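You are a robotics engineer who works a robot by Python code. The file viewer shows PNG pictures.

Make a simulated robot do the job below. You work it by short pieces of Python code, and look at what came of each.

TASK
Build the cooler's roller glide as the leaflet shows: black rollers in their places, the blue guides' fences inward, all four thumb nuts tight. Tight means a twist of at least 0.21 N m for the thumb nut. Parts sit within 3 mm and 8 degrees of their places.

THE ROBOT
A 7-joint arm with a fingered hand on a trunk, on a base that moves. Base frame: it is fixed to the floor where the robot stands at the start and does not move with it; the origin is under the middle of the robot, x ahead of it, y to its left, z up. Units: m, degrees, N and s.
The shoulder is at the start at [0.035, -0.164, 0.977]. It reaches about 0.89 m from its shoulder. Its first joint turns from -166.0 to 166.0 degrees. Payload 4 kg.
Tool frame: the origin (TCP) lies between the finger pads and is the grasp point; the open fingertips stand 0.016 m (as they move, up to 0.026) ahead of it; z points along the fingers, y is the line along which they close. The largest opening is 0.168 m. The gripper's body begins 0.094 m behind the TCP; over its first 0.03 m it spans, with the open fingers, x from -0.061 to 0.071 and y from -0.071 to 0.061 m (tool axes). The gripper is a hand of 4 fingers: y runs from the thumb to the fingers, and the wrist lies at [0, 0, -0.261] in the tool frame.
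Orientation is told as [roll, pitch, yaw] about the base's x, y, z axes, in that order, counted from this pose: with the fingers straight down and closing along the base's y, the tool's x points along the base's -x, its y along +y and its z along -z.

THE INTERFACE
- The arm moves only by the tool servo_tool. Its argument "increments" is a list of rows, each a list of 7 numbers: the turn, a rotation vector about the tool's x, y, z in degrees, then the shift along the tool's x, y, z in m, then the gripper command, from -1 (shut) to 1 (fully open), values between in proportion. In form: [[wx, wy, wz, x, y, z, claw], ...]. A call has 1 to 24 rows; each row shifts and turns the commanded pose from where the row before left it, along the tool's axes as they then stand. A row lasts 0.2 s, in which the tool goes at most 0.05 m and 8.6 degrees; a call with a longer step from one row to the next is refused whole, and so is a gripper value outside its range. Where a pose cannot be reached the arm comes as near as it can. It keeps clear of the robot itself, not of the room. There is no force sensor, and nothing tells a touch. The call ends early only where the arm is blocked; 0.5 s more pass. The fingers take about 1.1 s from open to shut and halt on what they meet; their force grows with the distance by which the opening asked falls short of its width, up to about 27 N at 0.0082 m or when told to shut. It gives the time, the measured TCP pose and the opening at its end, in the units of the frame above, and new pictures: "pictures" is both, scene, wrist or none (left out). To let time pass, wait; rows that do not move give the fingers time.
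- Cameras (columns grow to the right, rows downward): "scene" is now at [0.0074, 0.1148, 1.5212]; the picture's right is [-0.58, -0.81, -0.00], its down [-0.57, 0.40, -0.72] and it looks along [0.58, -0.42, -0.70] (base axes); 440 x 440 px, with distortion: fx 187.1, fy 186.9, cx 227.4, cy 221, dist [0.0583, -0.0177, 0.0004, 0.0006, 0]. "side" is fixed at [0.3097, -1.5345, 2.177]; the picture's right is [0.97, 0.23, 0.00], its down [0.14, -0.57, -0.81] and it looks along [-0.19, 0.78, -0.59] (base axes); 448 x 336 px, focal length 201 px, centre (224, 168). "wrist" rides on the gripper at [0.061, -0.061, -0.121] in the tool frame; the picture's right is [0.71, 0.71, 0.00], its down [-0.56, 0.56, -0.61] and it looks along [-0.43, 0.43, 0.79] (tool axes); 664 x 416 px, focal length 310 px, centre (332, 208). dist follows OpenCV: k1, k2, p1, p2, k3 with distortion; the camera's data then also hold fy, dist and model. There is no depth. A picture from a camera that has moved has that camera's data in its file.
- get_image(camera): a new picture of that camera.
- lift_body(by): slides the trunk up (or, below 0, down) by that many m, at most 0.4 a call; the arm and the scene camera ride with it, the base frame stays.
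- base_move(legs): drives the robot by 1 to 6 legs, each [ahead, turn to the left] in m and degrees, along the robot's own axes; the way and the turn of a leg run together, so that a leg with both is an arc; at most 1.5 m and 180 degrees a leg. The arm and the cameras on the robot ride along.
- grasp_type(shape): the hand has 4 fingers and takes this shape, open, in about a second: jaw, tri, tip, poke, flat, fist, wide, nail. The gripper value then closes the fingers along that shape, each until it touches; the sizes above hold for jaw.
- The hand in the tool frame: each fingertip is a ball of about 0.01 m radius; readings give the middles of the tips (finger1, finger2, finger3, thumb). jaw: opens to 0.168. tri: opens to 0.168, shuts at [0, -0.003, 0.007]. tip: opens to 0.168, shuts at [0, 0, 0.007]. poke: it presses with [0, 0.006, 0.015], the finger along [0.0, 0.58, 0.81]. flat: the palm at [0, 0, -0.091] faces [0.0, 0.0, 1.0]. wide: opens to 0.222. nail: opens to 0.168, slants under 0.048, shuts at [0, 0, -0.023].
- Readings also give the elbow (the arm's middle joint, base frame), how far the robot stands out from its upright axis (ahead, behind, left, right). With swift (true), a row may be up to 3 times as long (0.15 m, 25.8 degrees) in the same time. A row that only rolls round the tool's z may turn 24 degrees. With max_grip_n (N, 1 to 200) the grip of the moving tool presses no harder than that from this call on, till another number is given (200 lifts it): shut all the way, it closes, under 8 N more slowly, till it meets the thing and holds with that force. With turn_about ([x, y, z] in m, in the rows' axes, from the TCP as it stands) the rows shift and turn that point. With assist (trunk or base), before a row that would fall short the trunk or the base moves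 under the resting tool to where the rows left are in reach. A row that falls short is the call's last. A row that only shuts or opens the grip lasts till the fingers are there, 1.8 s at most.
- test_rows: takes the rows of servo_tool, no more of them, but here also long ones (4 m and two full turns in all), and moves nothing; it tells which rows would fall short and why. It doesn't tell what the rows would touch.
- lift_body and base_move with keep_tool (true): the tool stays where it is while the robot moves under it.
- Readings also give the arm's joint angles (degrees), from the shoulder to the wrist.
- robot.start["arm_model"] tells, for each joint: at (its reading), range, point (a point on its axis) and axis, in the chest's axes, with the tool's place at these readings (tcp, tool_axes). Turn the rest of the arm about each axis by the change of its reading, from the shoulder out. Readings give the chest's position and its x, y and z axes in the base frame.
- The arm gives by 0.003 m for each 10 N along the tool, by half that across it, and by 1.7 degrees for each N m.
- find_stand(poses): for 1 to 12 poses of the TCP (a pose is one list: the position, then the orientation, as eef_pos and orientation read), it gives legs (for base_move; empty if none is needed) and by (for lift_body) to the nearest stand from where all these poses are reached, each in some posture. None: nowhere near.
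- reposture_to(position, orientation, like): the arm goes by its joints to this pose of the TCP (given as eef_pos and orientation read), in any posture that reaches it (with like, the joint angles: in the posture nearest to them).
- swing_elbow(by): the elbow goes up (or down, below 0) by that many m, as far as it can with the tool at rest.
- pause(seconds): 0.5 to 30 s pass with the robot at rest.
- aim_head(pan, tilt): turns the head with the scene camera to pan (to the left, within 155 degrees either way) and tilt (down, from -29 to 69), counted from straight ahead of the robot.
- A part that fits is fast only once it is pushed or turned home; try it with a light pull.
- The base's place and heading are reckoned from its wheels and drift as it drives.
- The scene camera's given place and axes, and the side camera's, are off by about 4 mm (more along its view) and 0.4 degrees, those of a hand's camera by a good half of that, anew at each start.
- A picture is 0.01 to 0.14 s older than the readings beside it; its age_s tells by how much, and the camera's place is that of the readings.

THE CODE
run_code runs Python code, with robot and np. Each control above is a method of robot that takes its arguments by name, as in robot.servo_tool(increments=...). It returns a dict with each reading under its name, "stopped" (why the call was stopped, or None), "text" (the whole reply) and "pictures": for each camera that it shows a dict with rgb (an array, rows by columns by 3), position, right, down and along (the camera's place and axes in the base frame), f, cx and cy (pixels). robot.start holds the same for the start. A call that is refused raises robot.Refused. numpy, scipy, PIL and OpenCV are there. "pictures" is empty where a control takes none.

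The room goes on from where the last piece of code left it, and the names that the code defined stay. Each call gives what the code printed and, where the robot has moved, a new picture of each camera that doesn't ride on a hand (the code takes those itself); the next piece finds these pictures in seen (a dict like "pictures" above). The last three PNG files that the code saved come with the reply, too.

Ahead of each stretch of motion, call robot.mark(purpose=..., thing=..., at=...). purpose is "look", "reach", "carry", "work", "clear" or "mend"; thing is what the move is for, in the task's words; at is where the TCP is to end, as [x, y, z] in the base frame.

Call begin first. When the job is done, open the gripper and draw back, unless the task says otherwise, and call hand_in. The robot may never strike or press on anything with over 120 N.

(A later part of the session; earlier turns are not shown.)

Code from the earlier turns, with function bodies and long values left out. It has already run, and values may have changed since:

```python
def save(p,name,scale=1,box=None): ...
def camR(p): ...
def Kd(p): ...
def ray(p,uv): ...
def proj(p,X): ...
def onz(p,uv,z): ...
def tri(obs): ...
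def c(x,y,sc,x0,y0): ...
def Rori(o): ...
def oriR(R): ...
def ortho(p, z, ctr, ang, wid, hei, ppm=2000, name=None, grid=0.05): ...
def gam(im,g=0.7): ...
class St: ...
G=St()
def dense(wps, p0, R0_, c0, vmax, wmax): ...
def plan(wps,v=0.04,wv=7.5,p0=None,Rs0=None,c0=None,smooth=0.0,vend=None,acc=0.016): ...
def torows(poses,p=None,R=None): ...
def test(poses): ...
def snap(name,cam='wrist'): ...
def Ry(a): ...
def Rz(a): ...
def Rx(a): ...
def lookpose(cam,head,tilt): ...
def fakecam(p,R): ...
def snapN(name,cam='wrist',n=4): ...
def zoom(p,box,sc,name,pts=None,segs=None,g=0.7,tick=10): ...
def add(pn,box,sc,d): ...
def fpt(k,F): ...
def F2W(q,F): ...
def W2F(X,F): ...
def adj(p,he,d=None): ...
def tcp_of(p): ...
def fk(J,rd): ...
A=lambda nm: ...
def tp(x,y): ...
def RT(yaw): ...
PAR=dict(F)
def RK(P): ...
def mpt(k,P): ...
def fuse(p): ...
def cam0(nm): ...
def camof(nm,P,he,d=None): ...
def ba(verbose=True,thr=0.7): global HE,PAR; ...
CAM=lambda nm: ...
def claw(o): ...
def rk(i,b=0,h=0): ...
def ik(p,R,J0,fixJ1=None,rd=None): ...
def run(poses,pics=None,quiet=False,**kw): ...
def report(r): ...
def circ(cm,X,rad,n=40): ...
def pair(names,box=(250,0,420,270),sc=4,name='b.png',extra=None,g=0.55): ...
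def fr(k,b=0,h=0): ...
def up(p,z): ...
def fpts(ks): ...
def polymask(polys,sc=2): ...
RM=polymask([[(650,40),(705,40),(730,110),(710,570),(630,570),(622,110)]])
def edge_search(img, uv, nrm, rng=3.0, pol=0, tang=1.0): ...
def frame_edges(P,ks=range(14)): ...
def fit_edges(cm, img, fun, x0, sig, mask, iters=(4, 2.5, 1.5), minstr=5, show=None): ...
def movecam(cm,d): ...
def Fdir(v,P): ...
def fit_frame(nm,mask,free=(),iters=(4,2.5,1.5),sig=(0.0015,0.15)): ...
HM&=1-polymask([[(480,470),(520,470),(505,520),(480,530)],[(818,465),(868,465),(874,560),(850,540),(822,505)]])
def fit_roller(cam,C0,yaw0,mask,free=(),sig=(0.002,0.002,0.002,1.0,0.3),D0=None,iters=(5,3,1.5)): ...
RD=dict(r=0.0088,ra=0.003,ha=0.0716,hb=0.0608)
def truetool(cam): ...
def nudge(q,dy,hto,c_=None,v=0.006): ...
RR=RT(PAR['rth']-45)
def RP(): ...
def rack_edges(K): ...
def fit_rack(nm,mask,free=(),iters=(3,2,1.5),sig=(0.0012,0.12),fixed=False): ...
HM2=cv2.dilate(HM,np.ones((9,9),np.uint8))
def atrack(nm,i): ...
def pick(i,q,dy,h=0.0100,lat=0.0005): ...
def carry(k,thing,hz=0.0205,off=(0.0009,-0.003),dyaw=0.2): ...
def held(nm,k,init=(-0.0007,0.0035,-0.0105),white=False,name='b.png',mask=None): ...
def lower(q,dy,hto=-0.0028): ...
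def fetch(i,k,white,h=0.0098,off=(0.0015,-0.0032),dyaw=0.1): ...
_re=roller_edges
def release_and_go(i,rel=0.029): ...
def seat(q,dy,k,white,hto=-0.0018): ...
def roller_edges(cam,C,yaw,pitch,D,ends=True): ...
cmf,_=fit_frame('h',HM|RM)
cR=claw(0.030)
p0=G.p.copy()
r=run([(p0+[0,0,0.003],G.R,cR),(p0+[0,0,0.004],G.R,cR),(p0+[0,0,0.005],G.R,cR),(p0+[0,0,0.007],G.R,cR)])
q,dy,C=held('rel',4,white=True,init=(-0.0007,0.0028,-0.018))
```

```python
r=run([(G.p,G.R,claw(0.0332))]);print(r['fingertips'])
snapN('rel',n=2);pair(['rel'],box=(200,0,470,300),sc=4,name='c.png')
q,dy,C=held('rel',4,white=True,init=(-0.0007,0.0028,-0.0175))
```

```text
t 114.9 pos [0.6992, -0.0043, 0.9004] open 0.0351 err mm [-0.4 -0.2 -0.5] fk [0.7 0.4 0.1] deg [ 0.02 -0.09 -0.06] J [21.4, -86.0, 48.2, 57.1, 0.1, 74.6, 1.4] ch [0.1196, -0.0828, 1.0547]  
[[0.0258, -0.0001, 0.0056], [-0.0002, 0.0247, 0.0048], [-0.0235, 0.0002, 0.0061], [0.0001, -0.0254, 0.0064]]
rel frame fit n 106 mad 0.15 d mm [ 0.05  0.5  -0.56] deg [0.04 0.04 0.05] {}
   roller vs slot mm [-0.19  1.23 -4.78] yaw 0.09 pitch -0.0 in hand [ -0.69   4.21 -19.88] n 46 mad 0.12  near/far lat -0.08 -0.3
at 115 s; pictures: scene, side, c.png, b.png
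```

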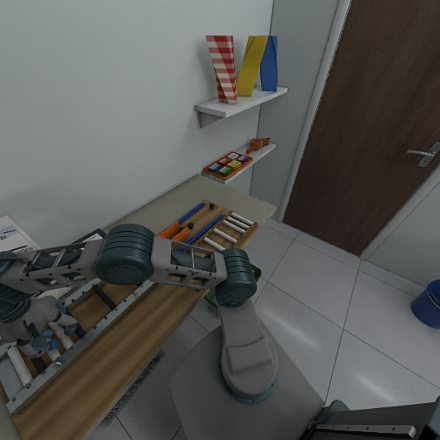

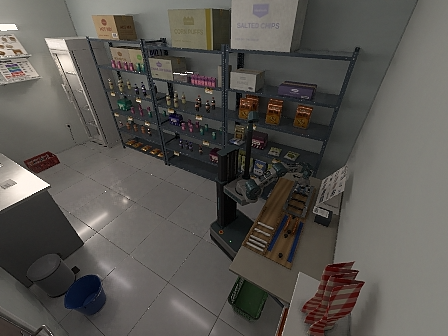

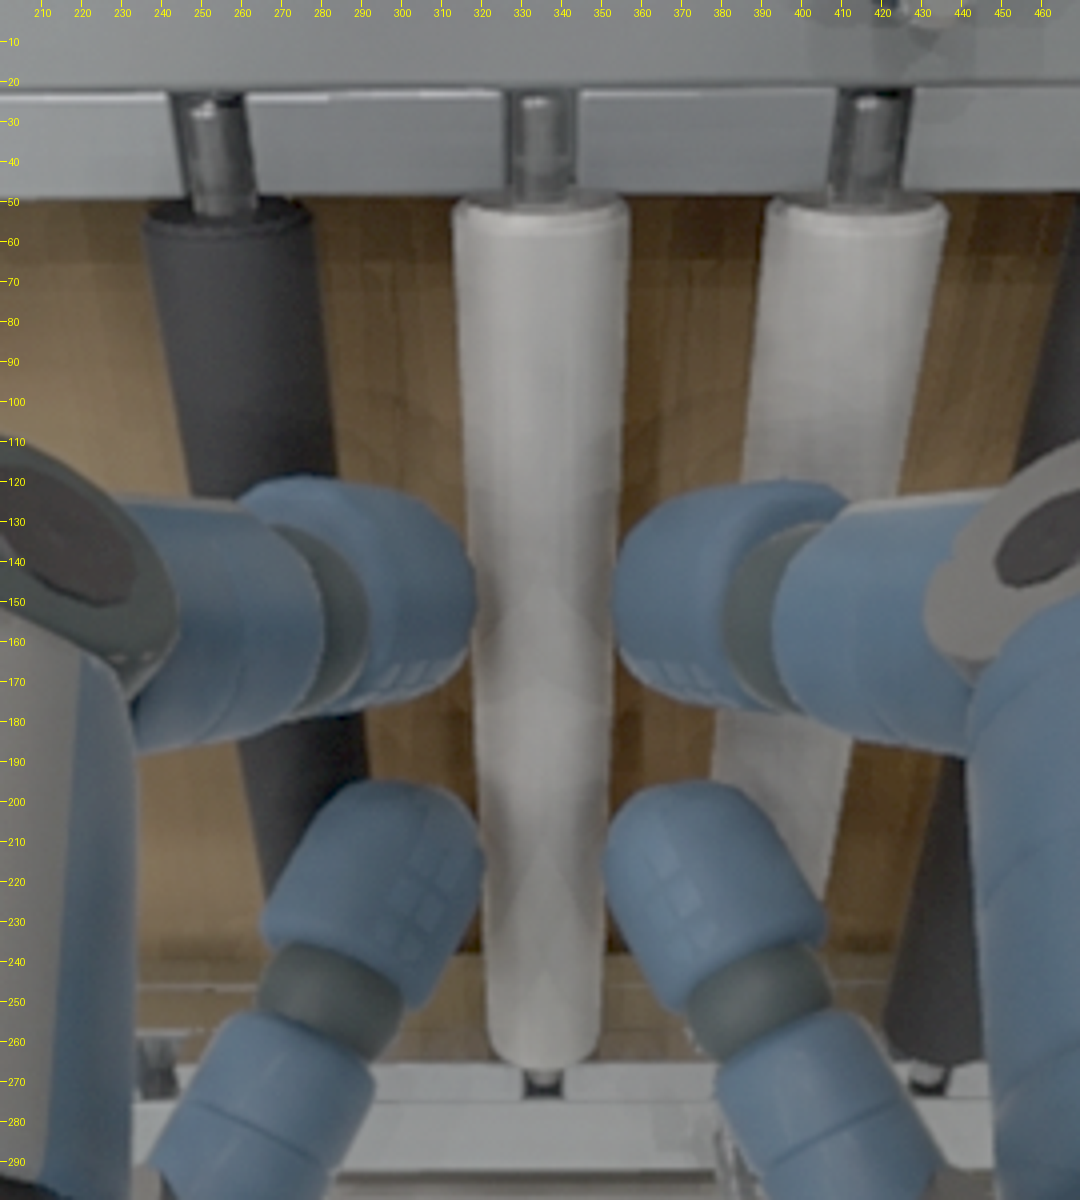

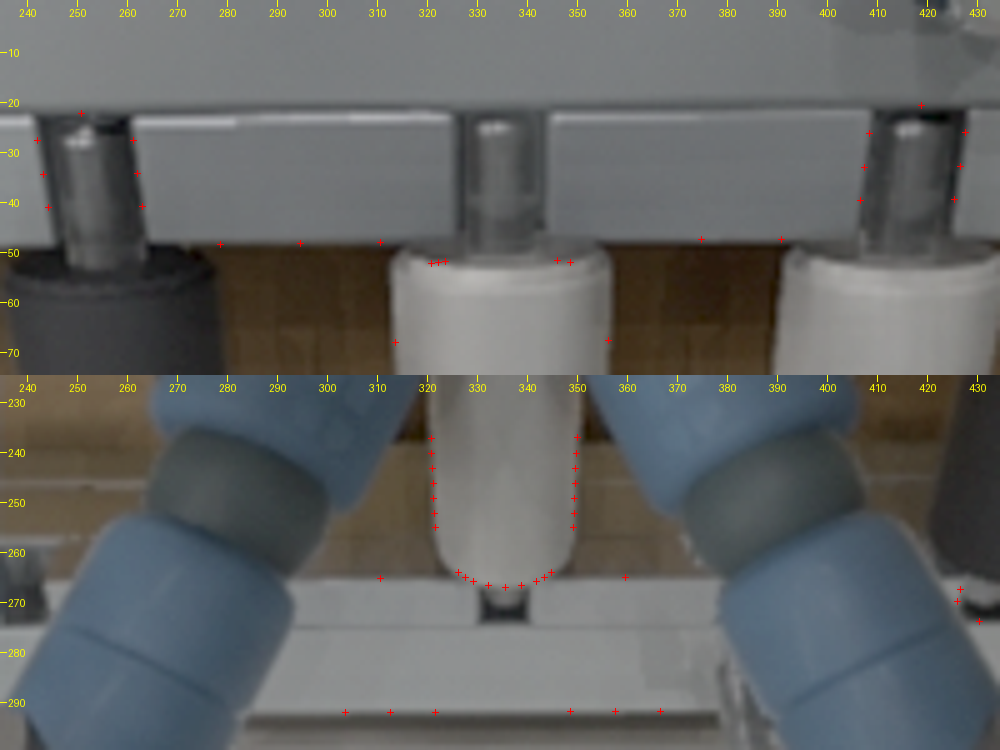

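```python
OP=claw(0.0325)
def go_rack(i):
    robot.mark(purpose='reach',thing='white roller',at=[float(x) for x in rk(i,-0.003,0.0105)])
    ps=[(G.p+[0,0,0.003],G.R,G.c)]
    ps+=plan([(up(G.p,0.94),G.R),(up(rk(i,-0.003),0.94),RR),(rk(i,-0.0022,0.03),RR)],smooth=0.6,v=0.04,acc=0.014,vend=0.008,p0=ps[0][0])
    return run(ps)
def release(k):
    global OP
    robot.mark(purpose='clear',thing='white roller',at=[float(x) for x in up(G.p,0.93)])
    OP=claw(0.0328);p0=G.p.copy()
    run([(p0+[0,0,0.0005],G.R,OP),(p0+[0,0,0.0015],G.R,OP),(p0+[0,0,0.003],G.R,OP),(p0+[0,0,0.004],G.R,OP)],quiet=True)
    snapN('rel',n=2);pair(['rel'],box=(200,0,470,300),sc=3,name='c.png')
    cmf,_=fit_frame('rel',HM2|RM)
    C,yw,pi,i2=fit_roller(cmf,fr(k,0,-0.0033),PAR['th'],None,sig=(0.001,0.0006,0.002,0.5,0.03),D0=dict(RD,r=0.0091),iters=(3,2,1.2))
    q=W2F(C,PAR)-[(k-6.5)*PAR['pitch'],0,0];print('   released roller',(q*1000).round(1),round(yw-PAR['th'],2),'n',i2['n'],'mad',round(i2['mad'],2))
    return q[2]<-0.0015 and i2['n']>30
def fetch(i,k,h=0.0103,off=(0.0015,-0.0028),dyaw=0.0):
    global OP
    OP=G.c
    go_rack(i);snapN('r%d'%i,n=3);q,dy,_=atrack('r%d'%i,i)
    assert np.abs(q[:2]-[0,-0.003]).max()<0.004 and abs(q[2]-0.03)<0.004 and abs(dy)<1
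    r=pick(i,q,dy*0.7,h=h,lat=0.0007)
    assert 0.021<np.linalg.norm(np.array(r['fingertips'])[:,:2],axis=1).mean()<0.025
    carry(k,'white roller',off=off,dyaw=dyaw);snapN('h',n=3)
    return held('h',k,white=True,init=(-0.0007,0.003,-0.0103))
q,dy,C=fetch(6,6)
```

```text
t 119.4 pos [0.4026, -0.4639, 0.901] open 0.0324 err mm [-0.7  2.4 -0.1] fk [0.5 1.5 0.6] deg [ 0.05 -0.02 -0.25] J [87.4, -89.5, 20.2, 102.8, -0.1, 57.0, -61.0] ch [0.1195, -0.083, 1.0547]  
r6 rack fit n 133 mad 0.19 d mm [-0.01  0.66  0.06] deg [ 0.05 -0.04 -0.01] {}
   tool vs rack place 6 [-2.32 -2.51 30.3 ] yaw -0.32
g0 rack fit n 126 mad 0.15 d mm [-0.21  0.43 -0.17] deg [ 0.1  -0.03  0.01] {}
   tool vs rack place 6 [ 0.95 -3.14 10.75] yaw 0.22
   tips [0.0261 0.0255 0.0263 0.0264]
g1 rack fit n 123 mad 0.16 d mm [-0.2   0.47 -0.09] deg [ 0.12 -0.05  0.04] {}
   tool vs rack place 6 [ 0.92 -3.32 10.98] yaw 0.19
   open 0.0264 tips [0.0223 0.0216 0.0212 0.02  ]
t 126.4 pos [0.682, -0.0642, 0.9051] open 0.0262 err mm [ 0.2  1.4 -0.6] fk [ 0.6  0.5 -1.7] deg [-0.01  0.01  0.15] J [30.5, -89.8, 42.7, 65.6, 0.0, 71.7, -4.3] ch [0.1201, -0.0824, 1.0524]  
h frame fit n 122 mad 0.09 d mm [-0.47 -0.12  0.3 ] deg [ 0.1  -0.07  0.04] {}
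   roller vs slot mm [-0.33 -0.84  8.6 ] yaw -0.11 pitch 0.01 in hand [ -0.63   2.3  -11.23] n 44 mad 0.17  near/far lat -0.46 -0.21
at 126 s; pictures: scene, side, a.png, b.png
```

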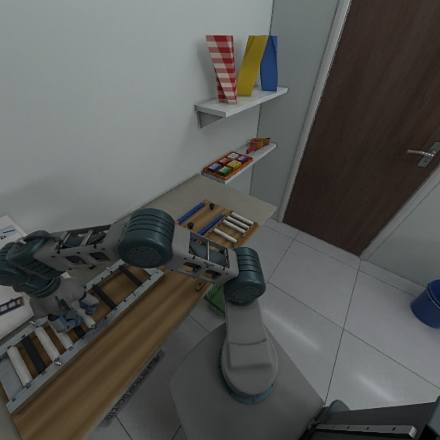

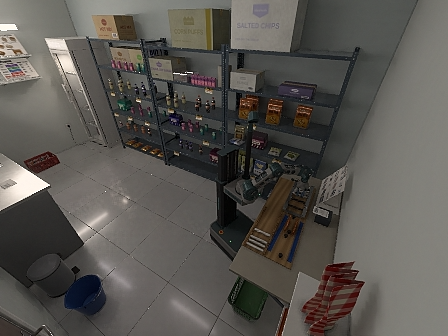

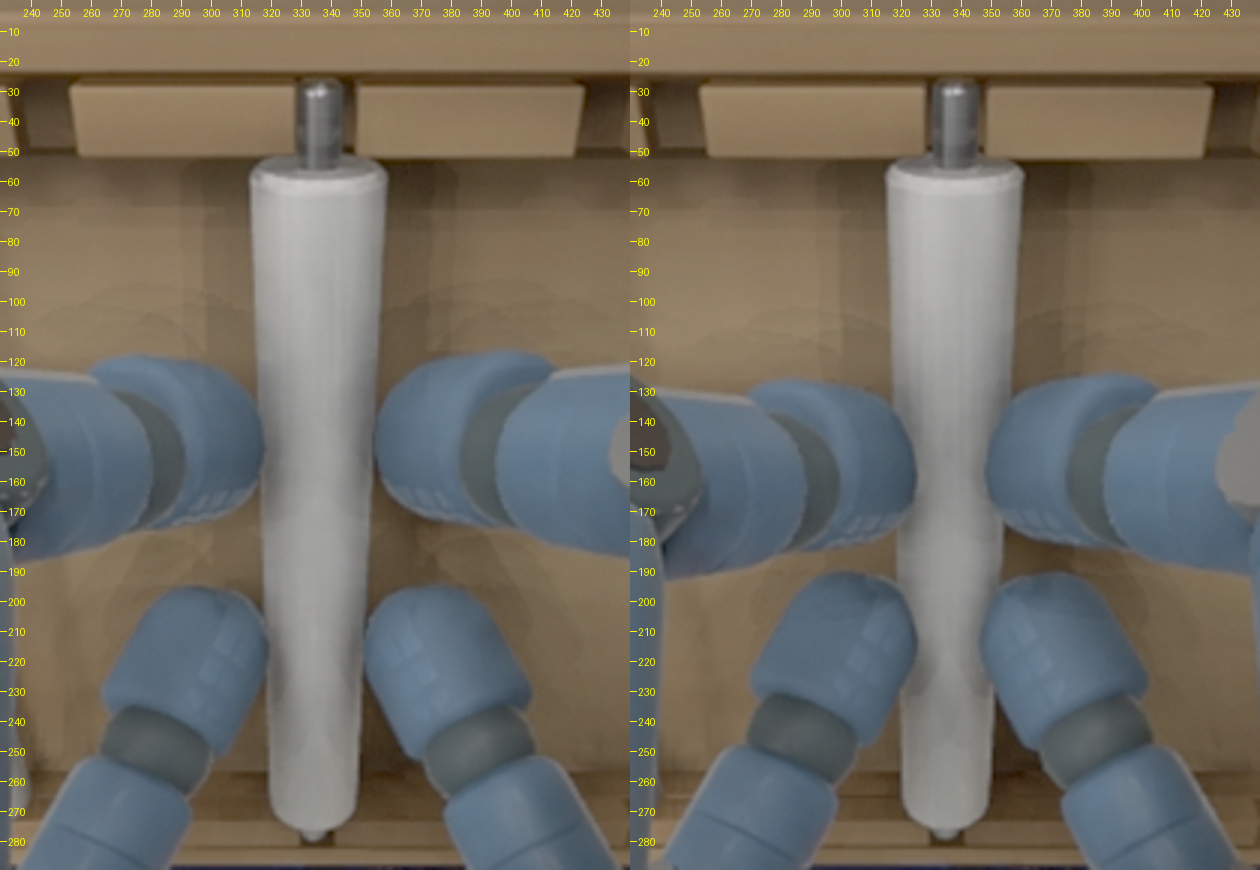

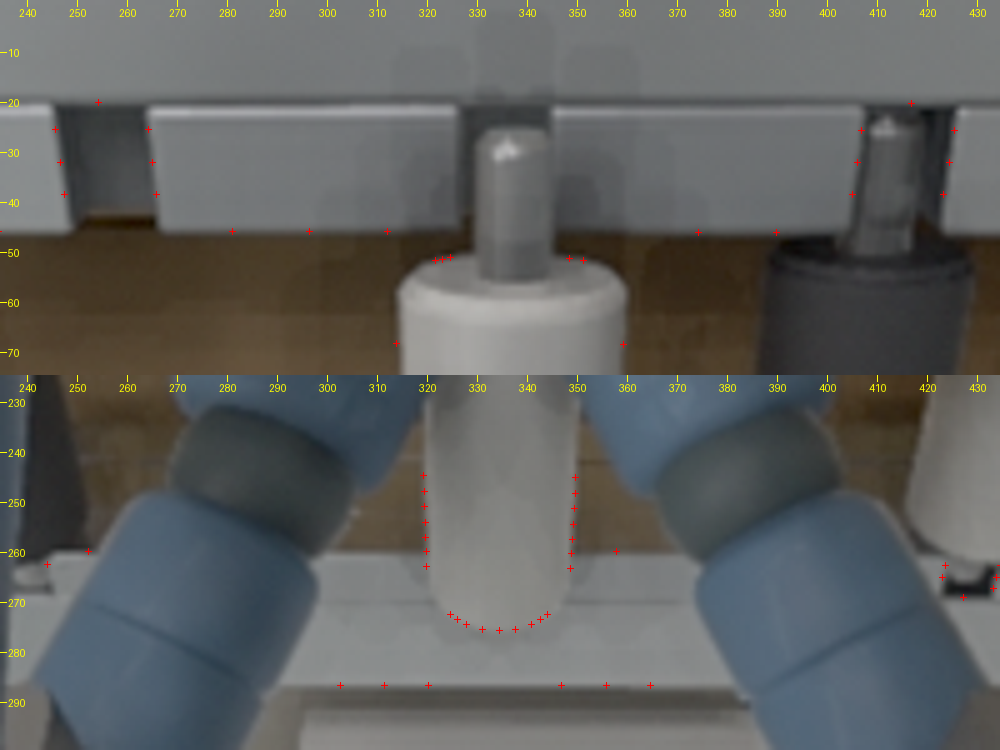

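```python
def seat(q,dy,k,hto):
    inh0=G.inh.copy();q=q.copy();q[0]*=0.8;dy*=0.8
    lower(q,dy,hto);snapN('hs',n=3);q,dy,C=held('hs',k,init=G.inh,white=True,name='c.png')
    ok=q[2]<0.003 and abs(G.inh[2]-inh0[2])<0.0018 and abs(q[0])+0.069*abs(np.radians(dy))<0.0015 and abs(q[1])<0.002
    print('   in slots',ok);return ok
if seat(q,dy,6,-0.001) and release(6): q,dy,C=fetch(8,7)
```

```text
t 127.6 pos [0.6824, -0.0641, 0.8971] open 0.0262 err mm [-0.1  2.   1. ] fk [-0.1  0.  -0.6] deg [ 0.04 -0.08  0.07] J [30.9, -90.1, 43.3, 66.3, 0.0, 70.3, -4.4] ch [0.1201, -0.0825, 1.0524]  
hs frame fit n 111 mad 0.13 d mm [-0.13 -0.41  0.03] deg [0.09 0.01 0.09] {}
   roller vs slot mm [ 0.71 -0.35 -0.6 ] yaw 0.11 pitch 0.01 in hand [ -0.65   2.34 -11.34] n 43 mad 0.21  near/far lat 0.84 0.58
   in slots True
rel frame fit n 106 mad 0.12 d mm [0.42 0.26 0.44] deg [ 0.09 -0.06  0.08] {}
   released roller [ 0.5  1.8 -4.4] -0.03 n 41 mad 0.1
t 133.8 pos [0.3828, -0.534, 0.902] open 0.0313 err mm [-0.6  0.2  0.9] fk [ 0.   0.6 -0.7] deg [ 0.25  0.06 -0.27] J [89.1, -81.5, 26.4, 93.5, -0.3, 60.3, -70.5] ch [0.1201, -0.0832, 1.054]  
r8 rack fit n 136 mad 0.14 d mm [-0.4   0.94  0.56] deg [ 0.03 -0.07  0.03] {}
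   tool vs rack place 8 [-1.66 -3.22 30.56] yaw -0.27
g0 rack fit n 117 mad 0.14 d mm [-0.16  0.82  1.33] deg [ 0.05 -0.05 -0.01] {}
   tool vs rack place 8 [ 0.83 -3.46 10.94] yaw -0.26
   tips [0.0246 0.026  0.0265 0.0256]
g1 rack fit n 116 mad 0.15 d mm [0.08 1.08 1.39] deg [ 0.03 -0.07  0.03] {}
   tool vs rack place 8 [ 0.96 -3.43 11.05] yaw -0.27
   open 0.0258 tips [0.022  0.0225 0.0196 0.0199]
t 141.2 pos [0.6721, -0.0955, 0.9065] open 0.025 err mm [-0.7  0.9  0.8] fk [-0.5  1.5  0.6] deg [0.02 0.12 0.25] J [36.8, -93.1, 42.3, 66.9, -0.2, 70.9, -7.2] ch [0.1196, -0.0815, 1.0576]  
h frame fit n 125 mad 0.12 d mm [ 0.07 -0.54 -0.01] deg [ 0.07 -0.07  0.06] {}
   roller vs slot mm [-0.21  1.42  8.9 ] yaw -0.06 pitch 0.0 in hand [ -1.06   4.49 -12.67] n 46 mad 0.09  near/far lat -0.28 -0.13
at 141 s; pictures: scene, side, c.png, a.png, b.png
```

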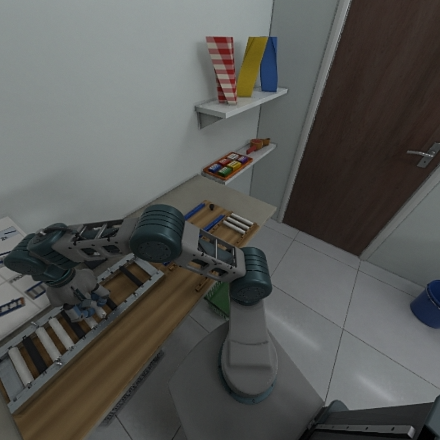

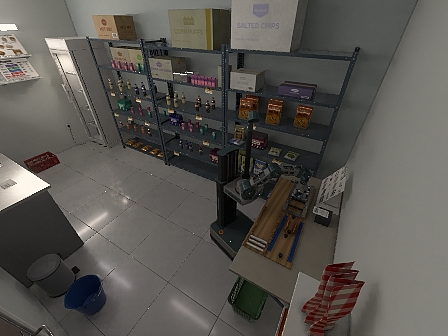

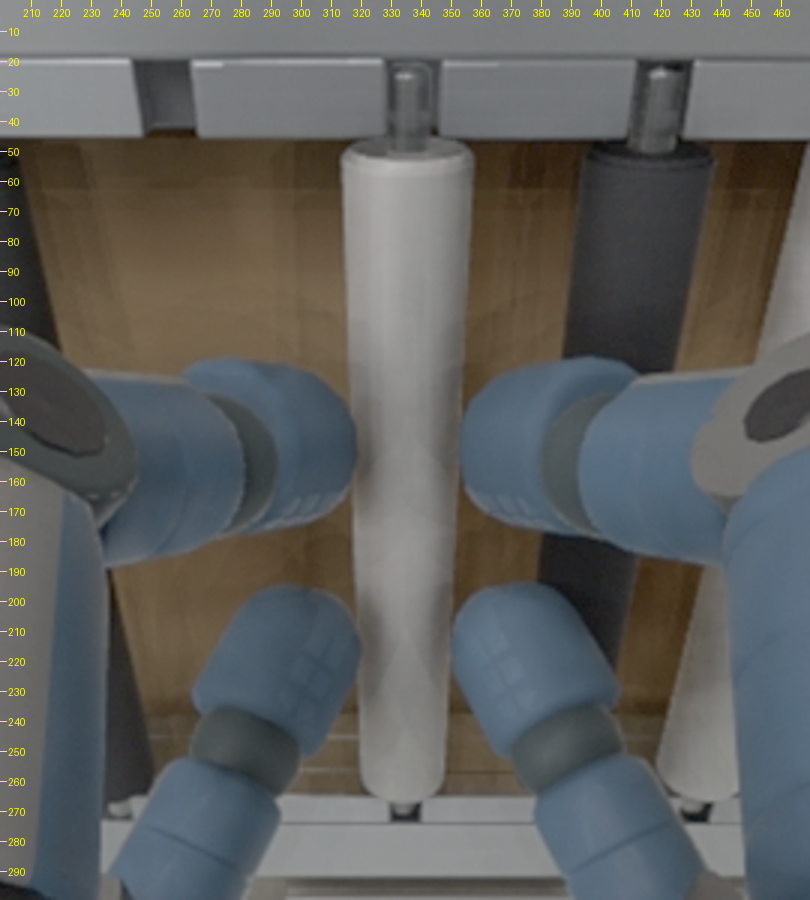

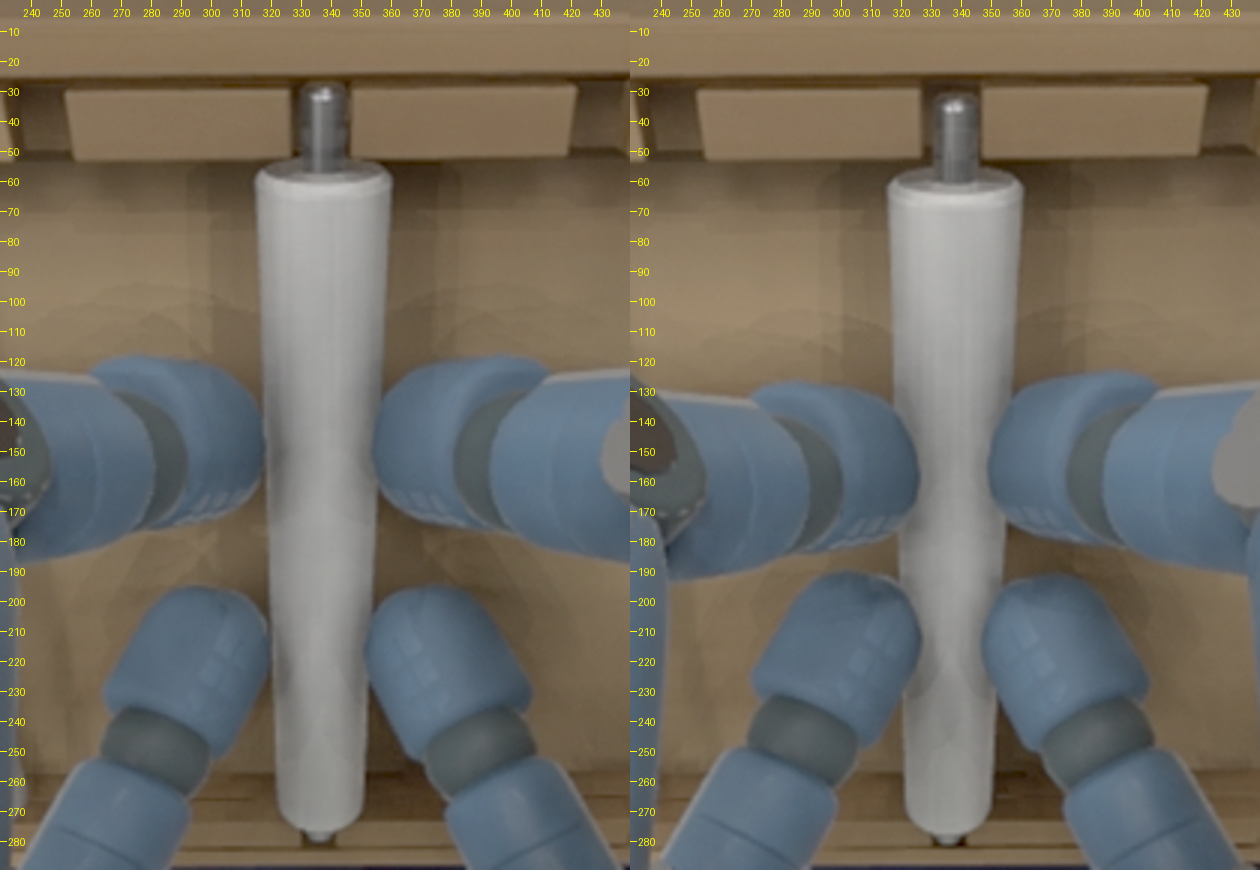

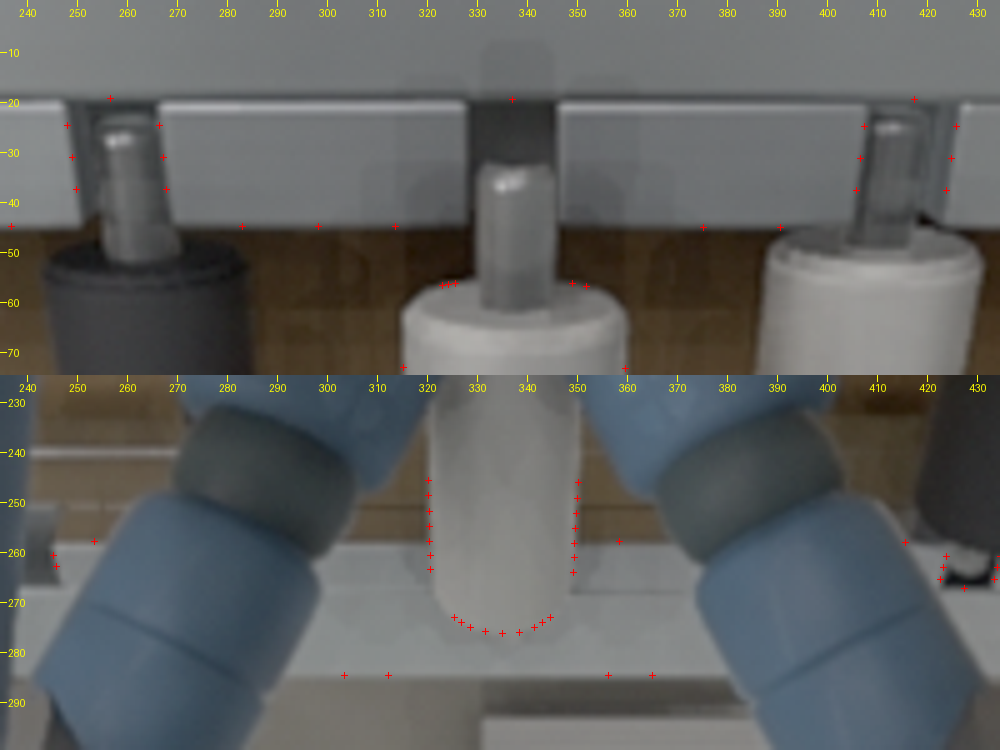

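```python
if seat(q,dy,7,-0.0008) and release(7): q,dy,C=fetch(10,9,h=0.0098)
```

```text
t 142.8 pos [0.6722, -0.0961, 0.8944] open 0.0251 err mm [ 0.8  0.  -1.6] fk [ 0.2  1.  -0.1] deg [ 0.06  0.04 -0.01] J [37.3, -93.6, 43.0, 67.8, -0.2, 69.2, -7.0] ch [0.1196, -0.0816, 1.0576]  
hs frame fit n 107 mad 0.17 d mm [-0.27  0.02 -0.14] deg [ 0.02 -0.    0.15] {}
   roller vs slot mm [-0.44 -0.79 -1.52] yaw -0.11 pitch 0.01 in hand [ -0.97   3.58 -11.79] n 43 mad 0.2  near/far lat -0.58 -0.31
   in slots True
rel frame fit n 106 mad 0.13 d mm [ 0.24 -0.1   0.18] deg [ 0.02 -0.04  0.13] {}
   released roller [-0.6  2.3 -4.2] -0.05 n 36 mad 0.1
t 149.4 pos [0.3612, -0.6016, 0.9022] open 0.0322 err mm [-2.2  0.5  1.1] fk [-2.6  0.8 -0.2] deg [0.11 0.03 0.15] J [86.3, -70.1, 32.1, 84.2, -0.1, 63.8, -79.7] ch [0.1187, -0.0817, 1.0534]  
r10 rack fit n 113 mad 0.17 d mm [0.72 0.35 0.56] deg [ 0.01 -0.07  0.03] {}
   tool vs rack place 10 [-0.65 -3.93 30.96] yaw 0.15
g0 rack fit n 102 mad 0.14 d mm [ 1.   -0.31  0.85] deg [ 0.01 -0.08  0.06] {}
   tool vs rack place 10 [ 0.69 -1.78 10.03] yaw -0.31
   tips [0.026  0.0253 0.024  0.0247]
g1 rack fit n 102 mad 0.15 d mm [ 0.92 -0.28  1.06] deg [ 0.02 -0.08  0.07] {}
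   tool vs rack place 10 [ 1.38 -1.96 10.06] yaw -0.37
   open 0.0273 tips [0.0229 0.0225 0.0223 0.0228]
t 156.5 pos [0.6522, -0.1582, 0.9068] open 0.0288 err mm [-2.6 -0.4  1.1] fk [-1.9  0.5  1.2] deg [ 0.07  0.02 -0.36] J [43.7, -93.4, 37.2, 74.1, -0.2, 68.7, -13.2] ch [0.1191, -0.0812, 1.0511]  
h frame fit n 101 mad 0.11 d mm [ 0.41 -0.67 -0.52] deg [ 0.09 -0.01  0.05] {}
   roller vs slot mm [1.54 0.26 8.79] yaw -0.2 pitch 0.0 in hand [ -0.61   4.25 -12.2 ] n 45 mad 0.14  near/far lat 1.29 1.78
at 157 s; pictures: scene, side, c.png, a.png, b.png
```

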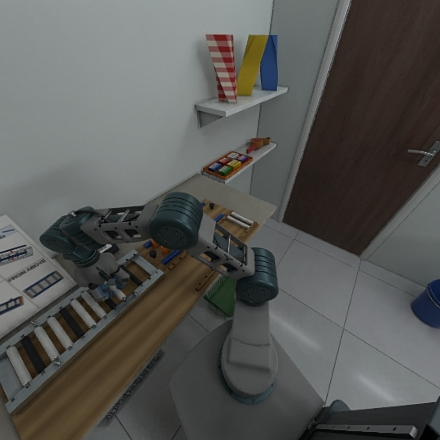

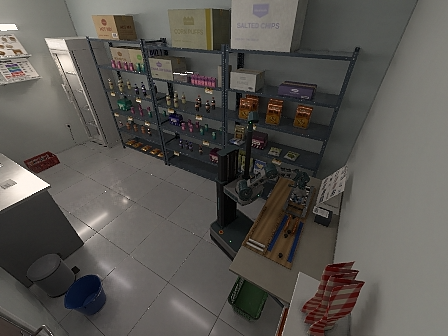

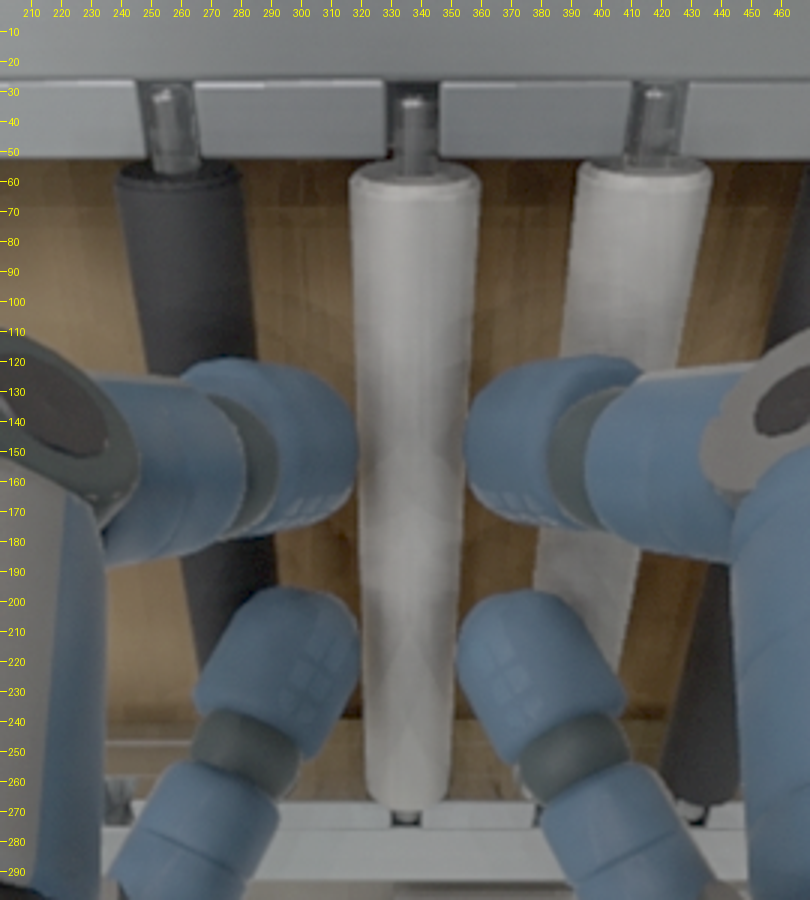

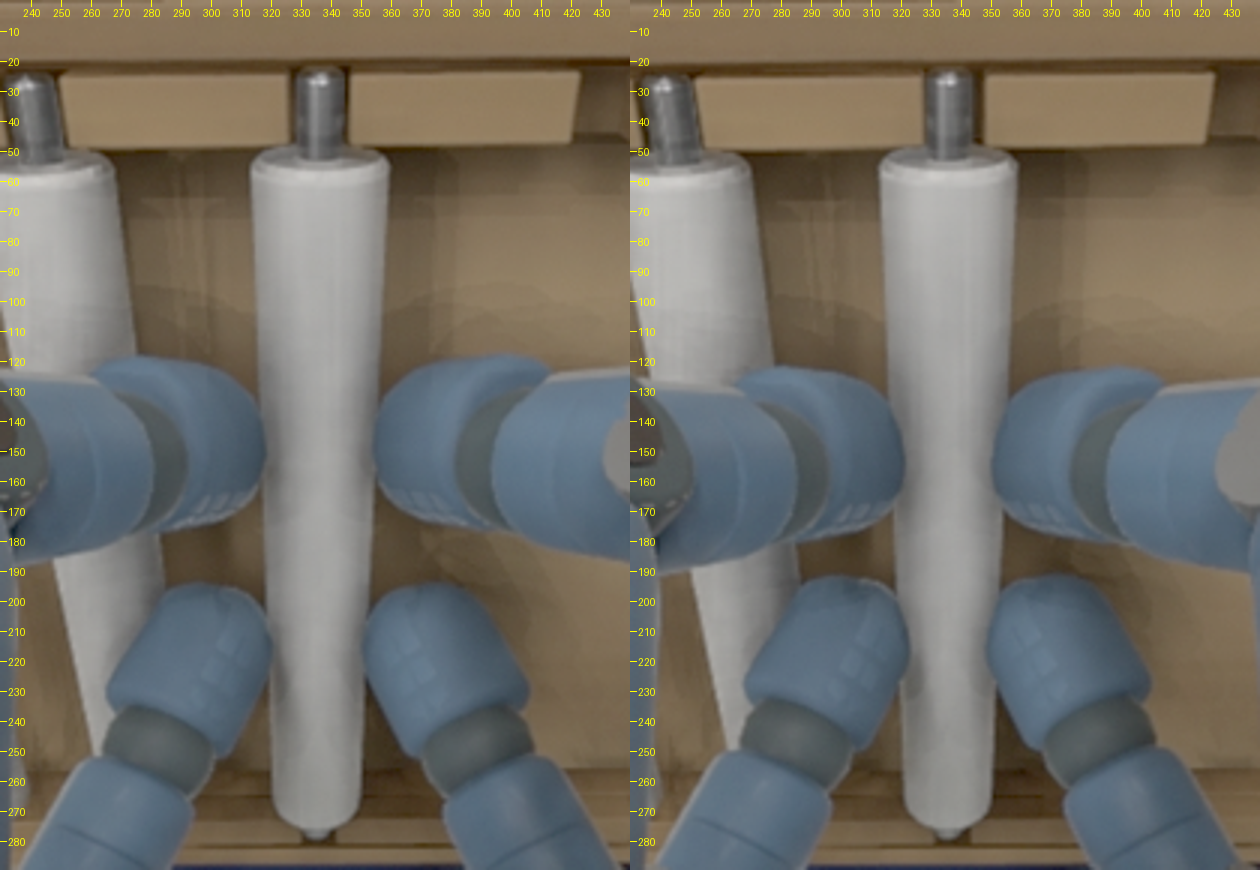

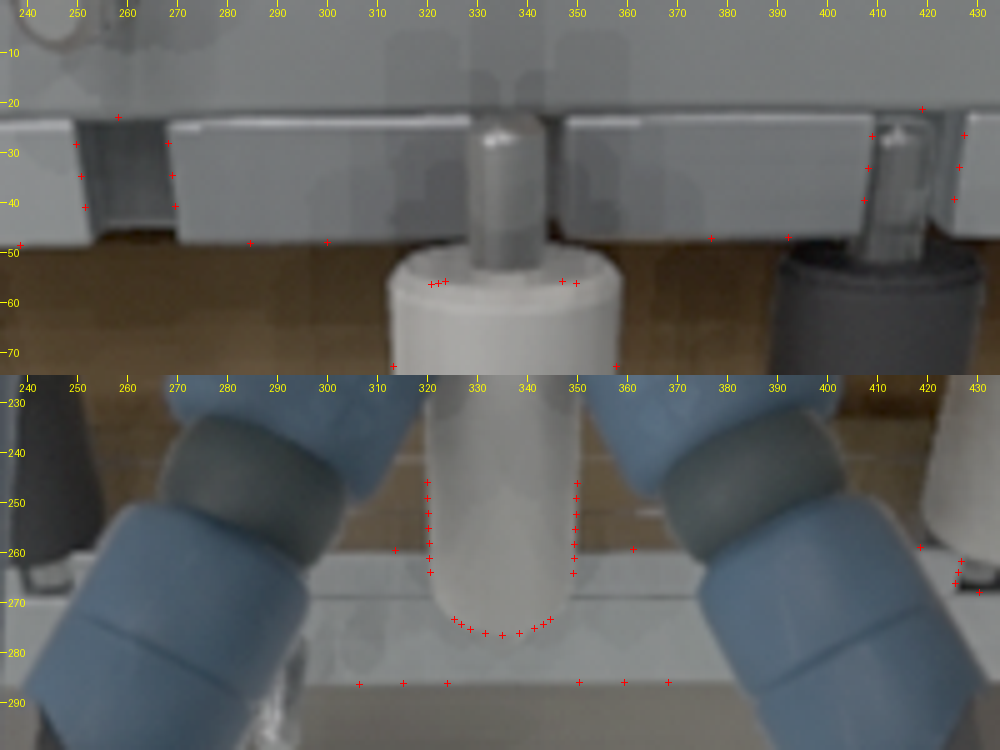

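```python
q,dy,C=held('h',9,white=True,init=(-0.0007,0.0012,-0.0097))
```

```text
h frame fit n 101 mad 0.11 d mm [ 0.41 -0.67 -0.52] deg [ 0.09 -0.01  0.05] {}
   roller vs slot mm [ 1.48 -2.8  11.2 ] yaw -0.28 pitch 0.01 in hand [-0.67  1.19 -9.8 ] n 45 mad 0.17  near/far lat 1.14 1.81
at 157 s; pictures: b.png
```

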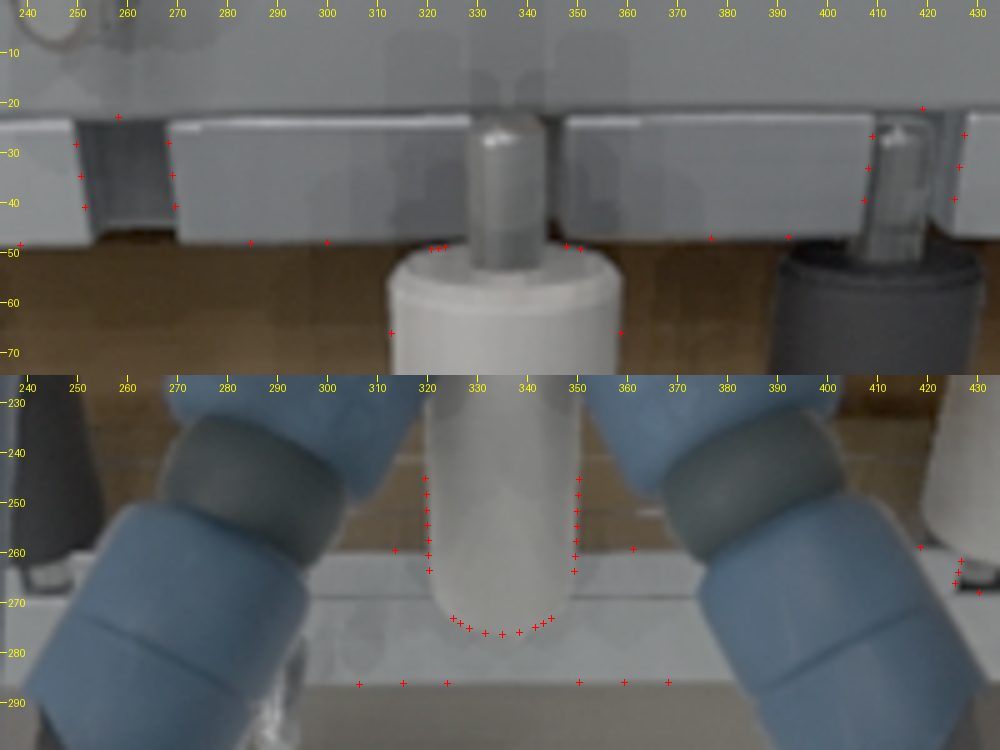

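```python
def fetch(i,k,h=0.0103,off=(0.0008,-0.0026),dyaw=0.0):
    global OP
    OP=G.c
    go_rack(i);snapN('r%d'%i,n=3);q,dy,_=atrack('r%d'%i,i)
    assert np.abs(q[:2]-[0,-0.003]).max()<0.004 and abs(q[2]-0.03)<0.004 and abs(dy)<1
    r=pick(i,q,dy*0.7,h=h,lat=0.0007)
    assert 0.0208<np.linalg.norm(np.array(r['fingertips'])[:,:2],axis=1).mean()<0.025
    qg,_,_=atrack('g1',i)
    carry(k,'white roller',off=(off[0],qg[1]+0.0007),dyaw=dyaw);snapN('h',n=3)
    return held('h',k,white=True,init=(-0.0007,-qg[1]-0.0005,-qg[2]))
if seat(q,dy,9,-0.0003) and release(9): q,dy,C=fetch(11,10,h=0.0102)
```

```text
t 158.1 pos [0.6561, -0.1581, 0.8954] open 0.0287 err mm [-1.7 -0.6  1.2] fk [-1.5  0.2  1.6] deg [ 0.07  0.03 -0.19] J [43.4, -93.0, 38.5, 74.2, -0.2, 67.3, -13.7] ch [0.1192, -0.0812, 1.0512]  
hs frame fit n 97 mad 0.12 d mm [ 0.74 -0.63 -0.42] deg [0.04 0.02 0.07] {}
   roller vs slot mm [ 0.45  0.5  -2.42] yaw 0.16 pitch 0.0 in hand [ -0.68   1.5  -12.33] n 36 mad 0.08  near/far lat 0.64 0.25
   in slots False
at 158 s; pictures: scene, side, c.png
```

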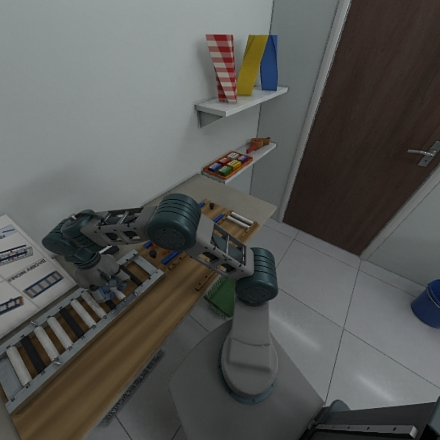

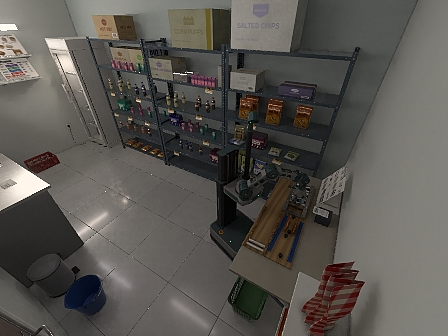

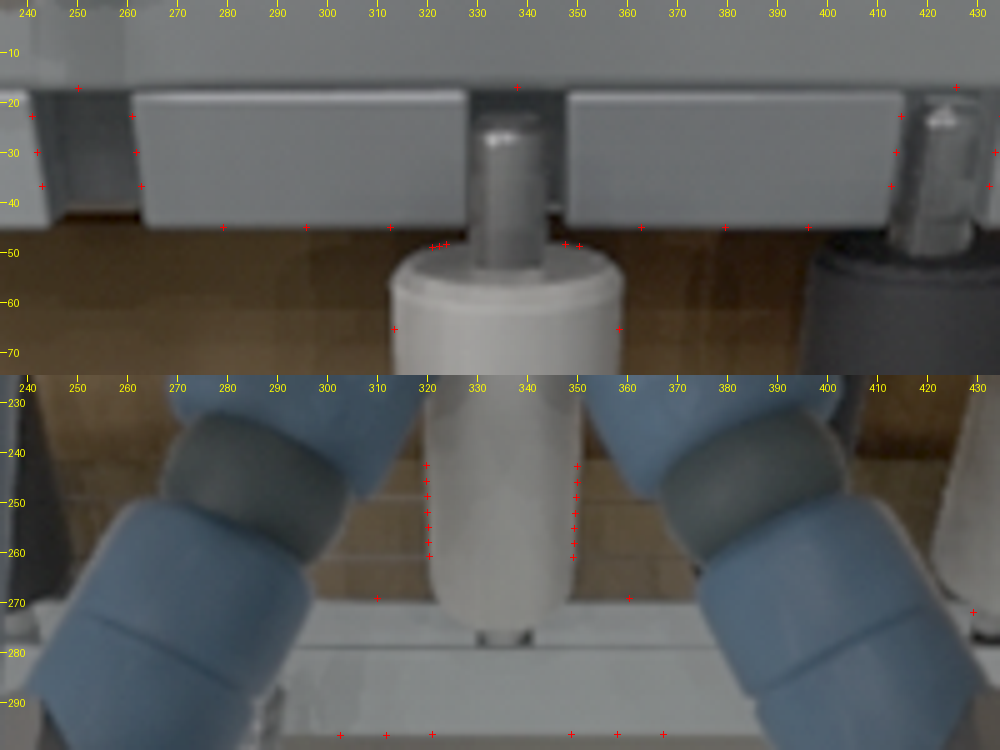

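```python
if release(9): q,dy,C=fetch(11,10,h=0.0102)
```

```text
rel frame fit n 90 mad 0.12 d mm [ 0.66 -0.76 -0.14] deg [0.09 0.01 0.08] {}
   released roller [ 0.6 -1.1 -1.6] 0.09 n 46 mad 0.23
t 164.0 pos [0.351, -0.6343, 0.902] open 0.0325 err mm [-2.5  1.8  0.9] fk [-1.   1.4  1.3] deg [ 0.05 -0.06  0.15] J [82.9, -62.6, 34.2, 79.7, -0.2, 66.1, -83.7] ch [0.1202, -0.082, 1.0498]  
r11 rack fit n 102 mad 0.18 d mm [0.13 0.52 0.12] deg [ 0.08 -0.02  0.03] {}
   tool vs rack place 11 [-1.68 -4.29 31.2 ] yaw 0.17
g0 rack fit n 89 mad 0.16 d mm [-0.13  0.58  0.49] deg [ 0.11 -0.06  0.08] {}
   tool vs rack place 11 [ 0.89 -2.81 10.39] yaw -0.29
   tips [0.0256 0.0264 0.0251 0.0242]
g1 rack fit n 87 mad 0.19 d mm [-0.05  0.21  0.44] deg [ 0.07 -0.07  0.03] {}
   tool vs rack place 11 [ 1.64 -3.2  10.29] yaw -0.33
   open 0.0278 tips [0.0222 0.0228 0.0217 0.022 ]
g1 rack fit n 87 mad 0.19 d mm [-0.05  0.21  0.44] deg [ 0.07 -0.07  0.03] {}
   tool vs rack place 11 [ 1.64 -3.2  10.29] yaw -0.33
t 171.1 pos [0.6461, -0.1888, 0.9053] open 0.0261 err mm [-0.1 -0.9 -0.4] fk [ 0.3 -0.2  0.6] deg [ 0.09 -0.07 -0.36] J [45.9, -92.2, 35.2, 77.0, -0.2, 67.7, -16.6] ch [0.1199, -0.0825, 1.0485]  
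h frame fit n 94 mad 0.09 d mm [-0.29  0.55 -0.36] deg [0.11 0.02 0.07] {}
   roller vs slot mm [-0.4  -0.17 10.05] yaw -0.3 pitch 0.01 in hand [ -0.87   2.89 -10.05] n 44 mad 0.18  near/far lat -0.76 -0.03
at 171 s; pictures: scene, side, c.png, a.png, b.png
```

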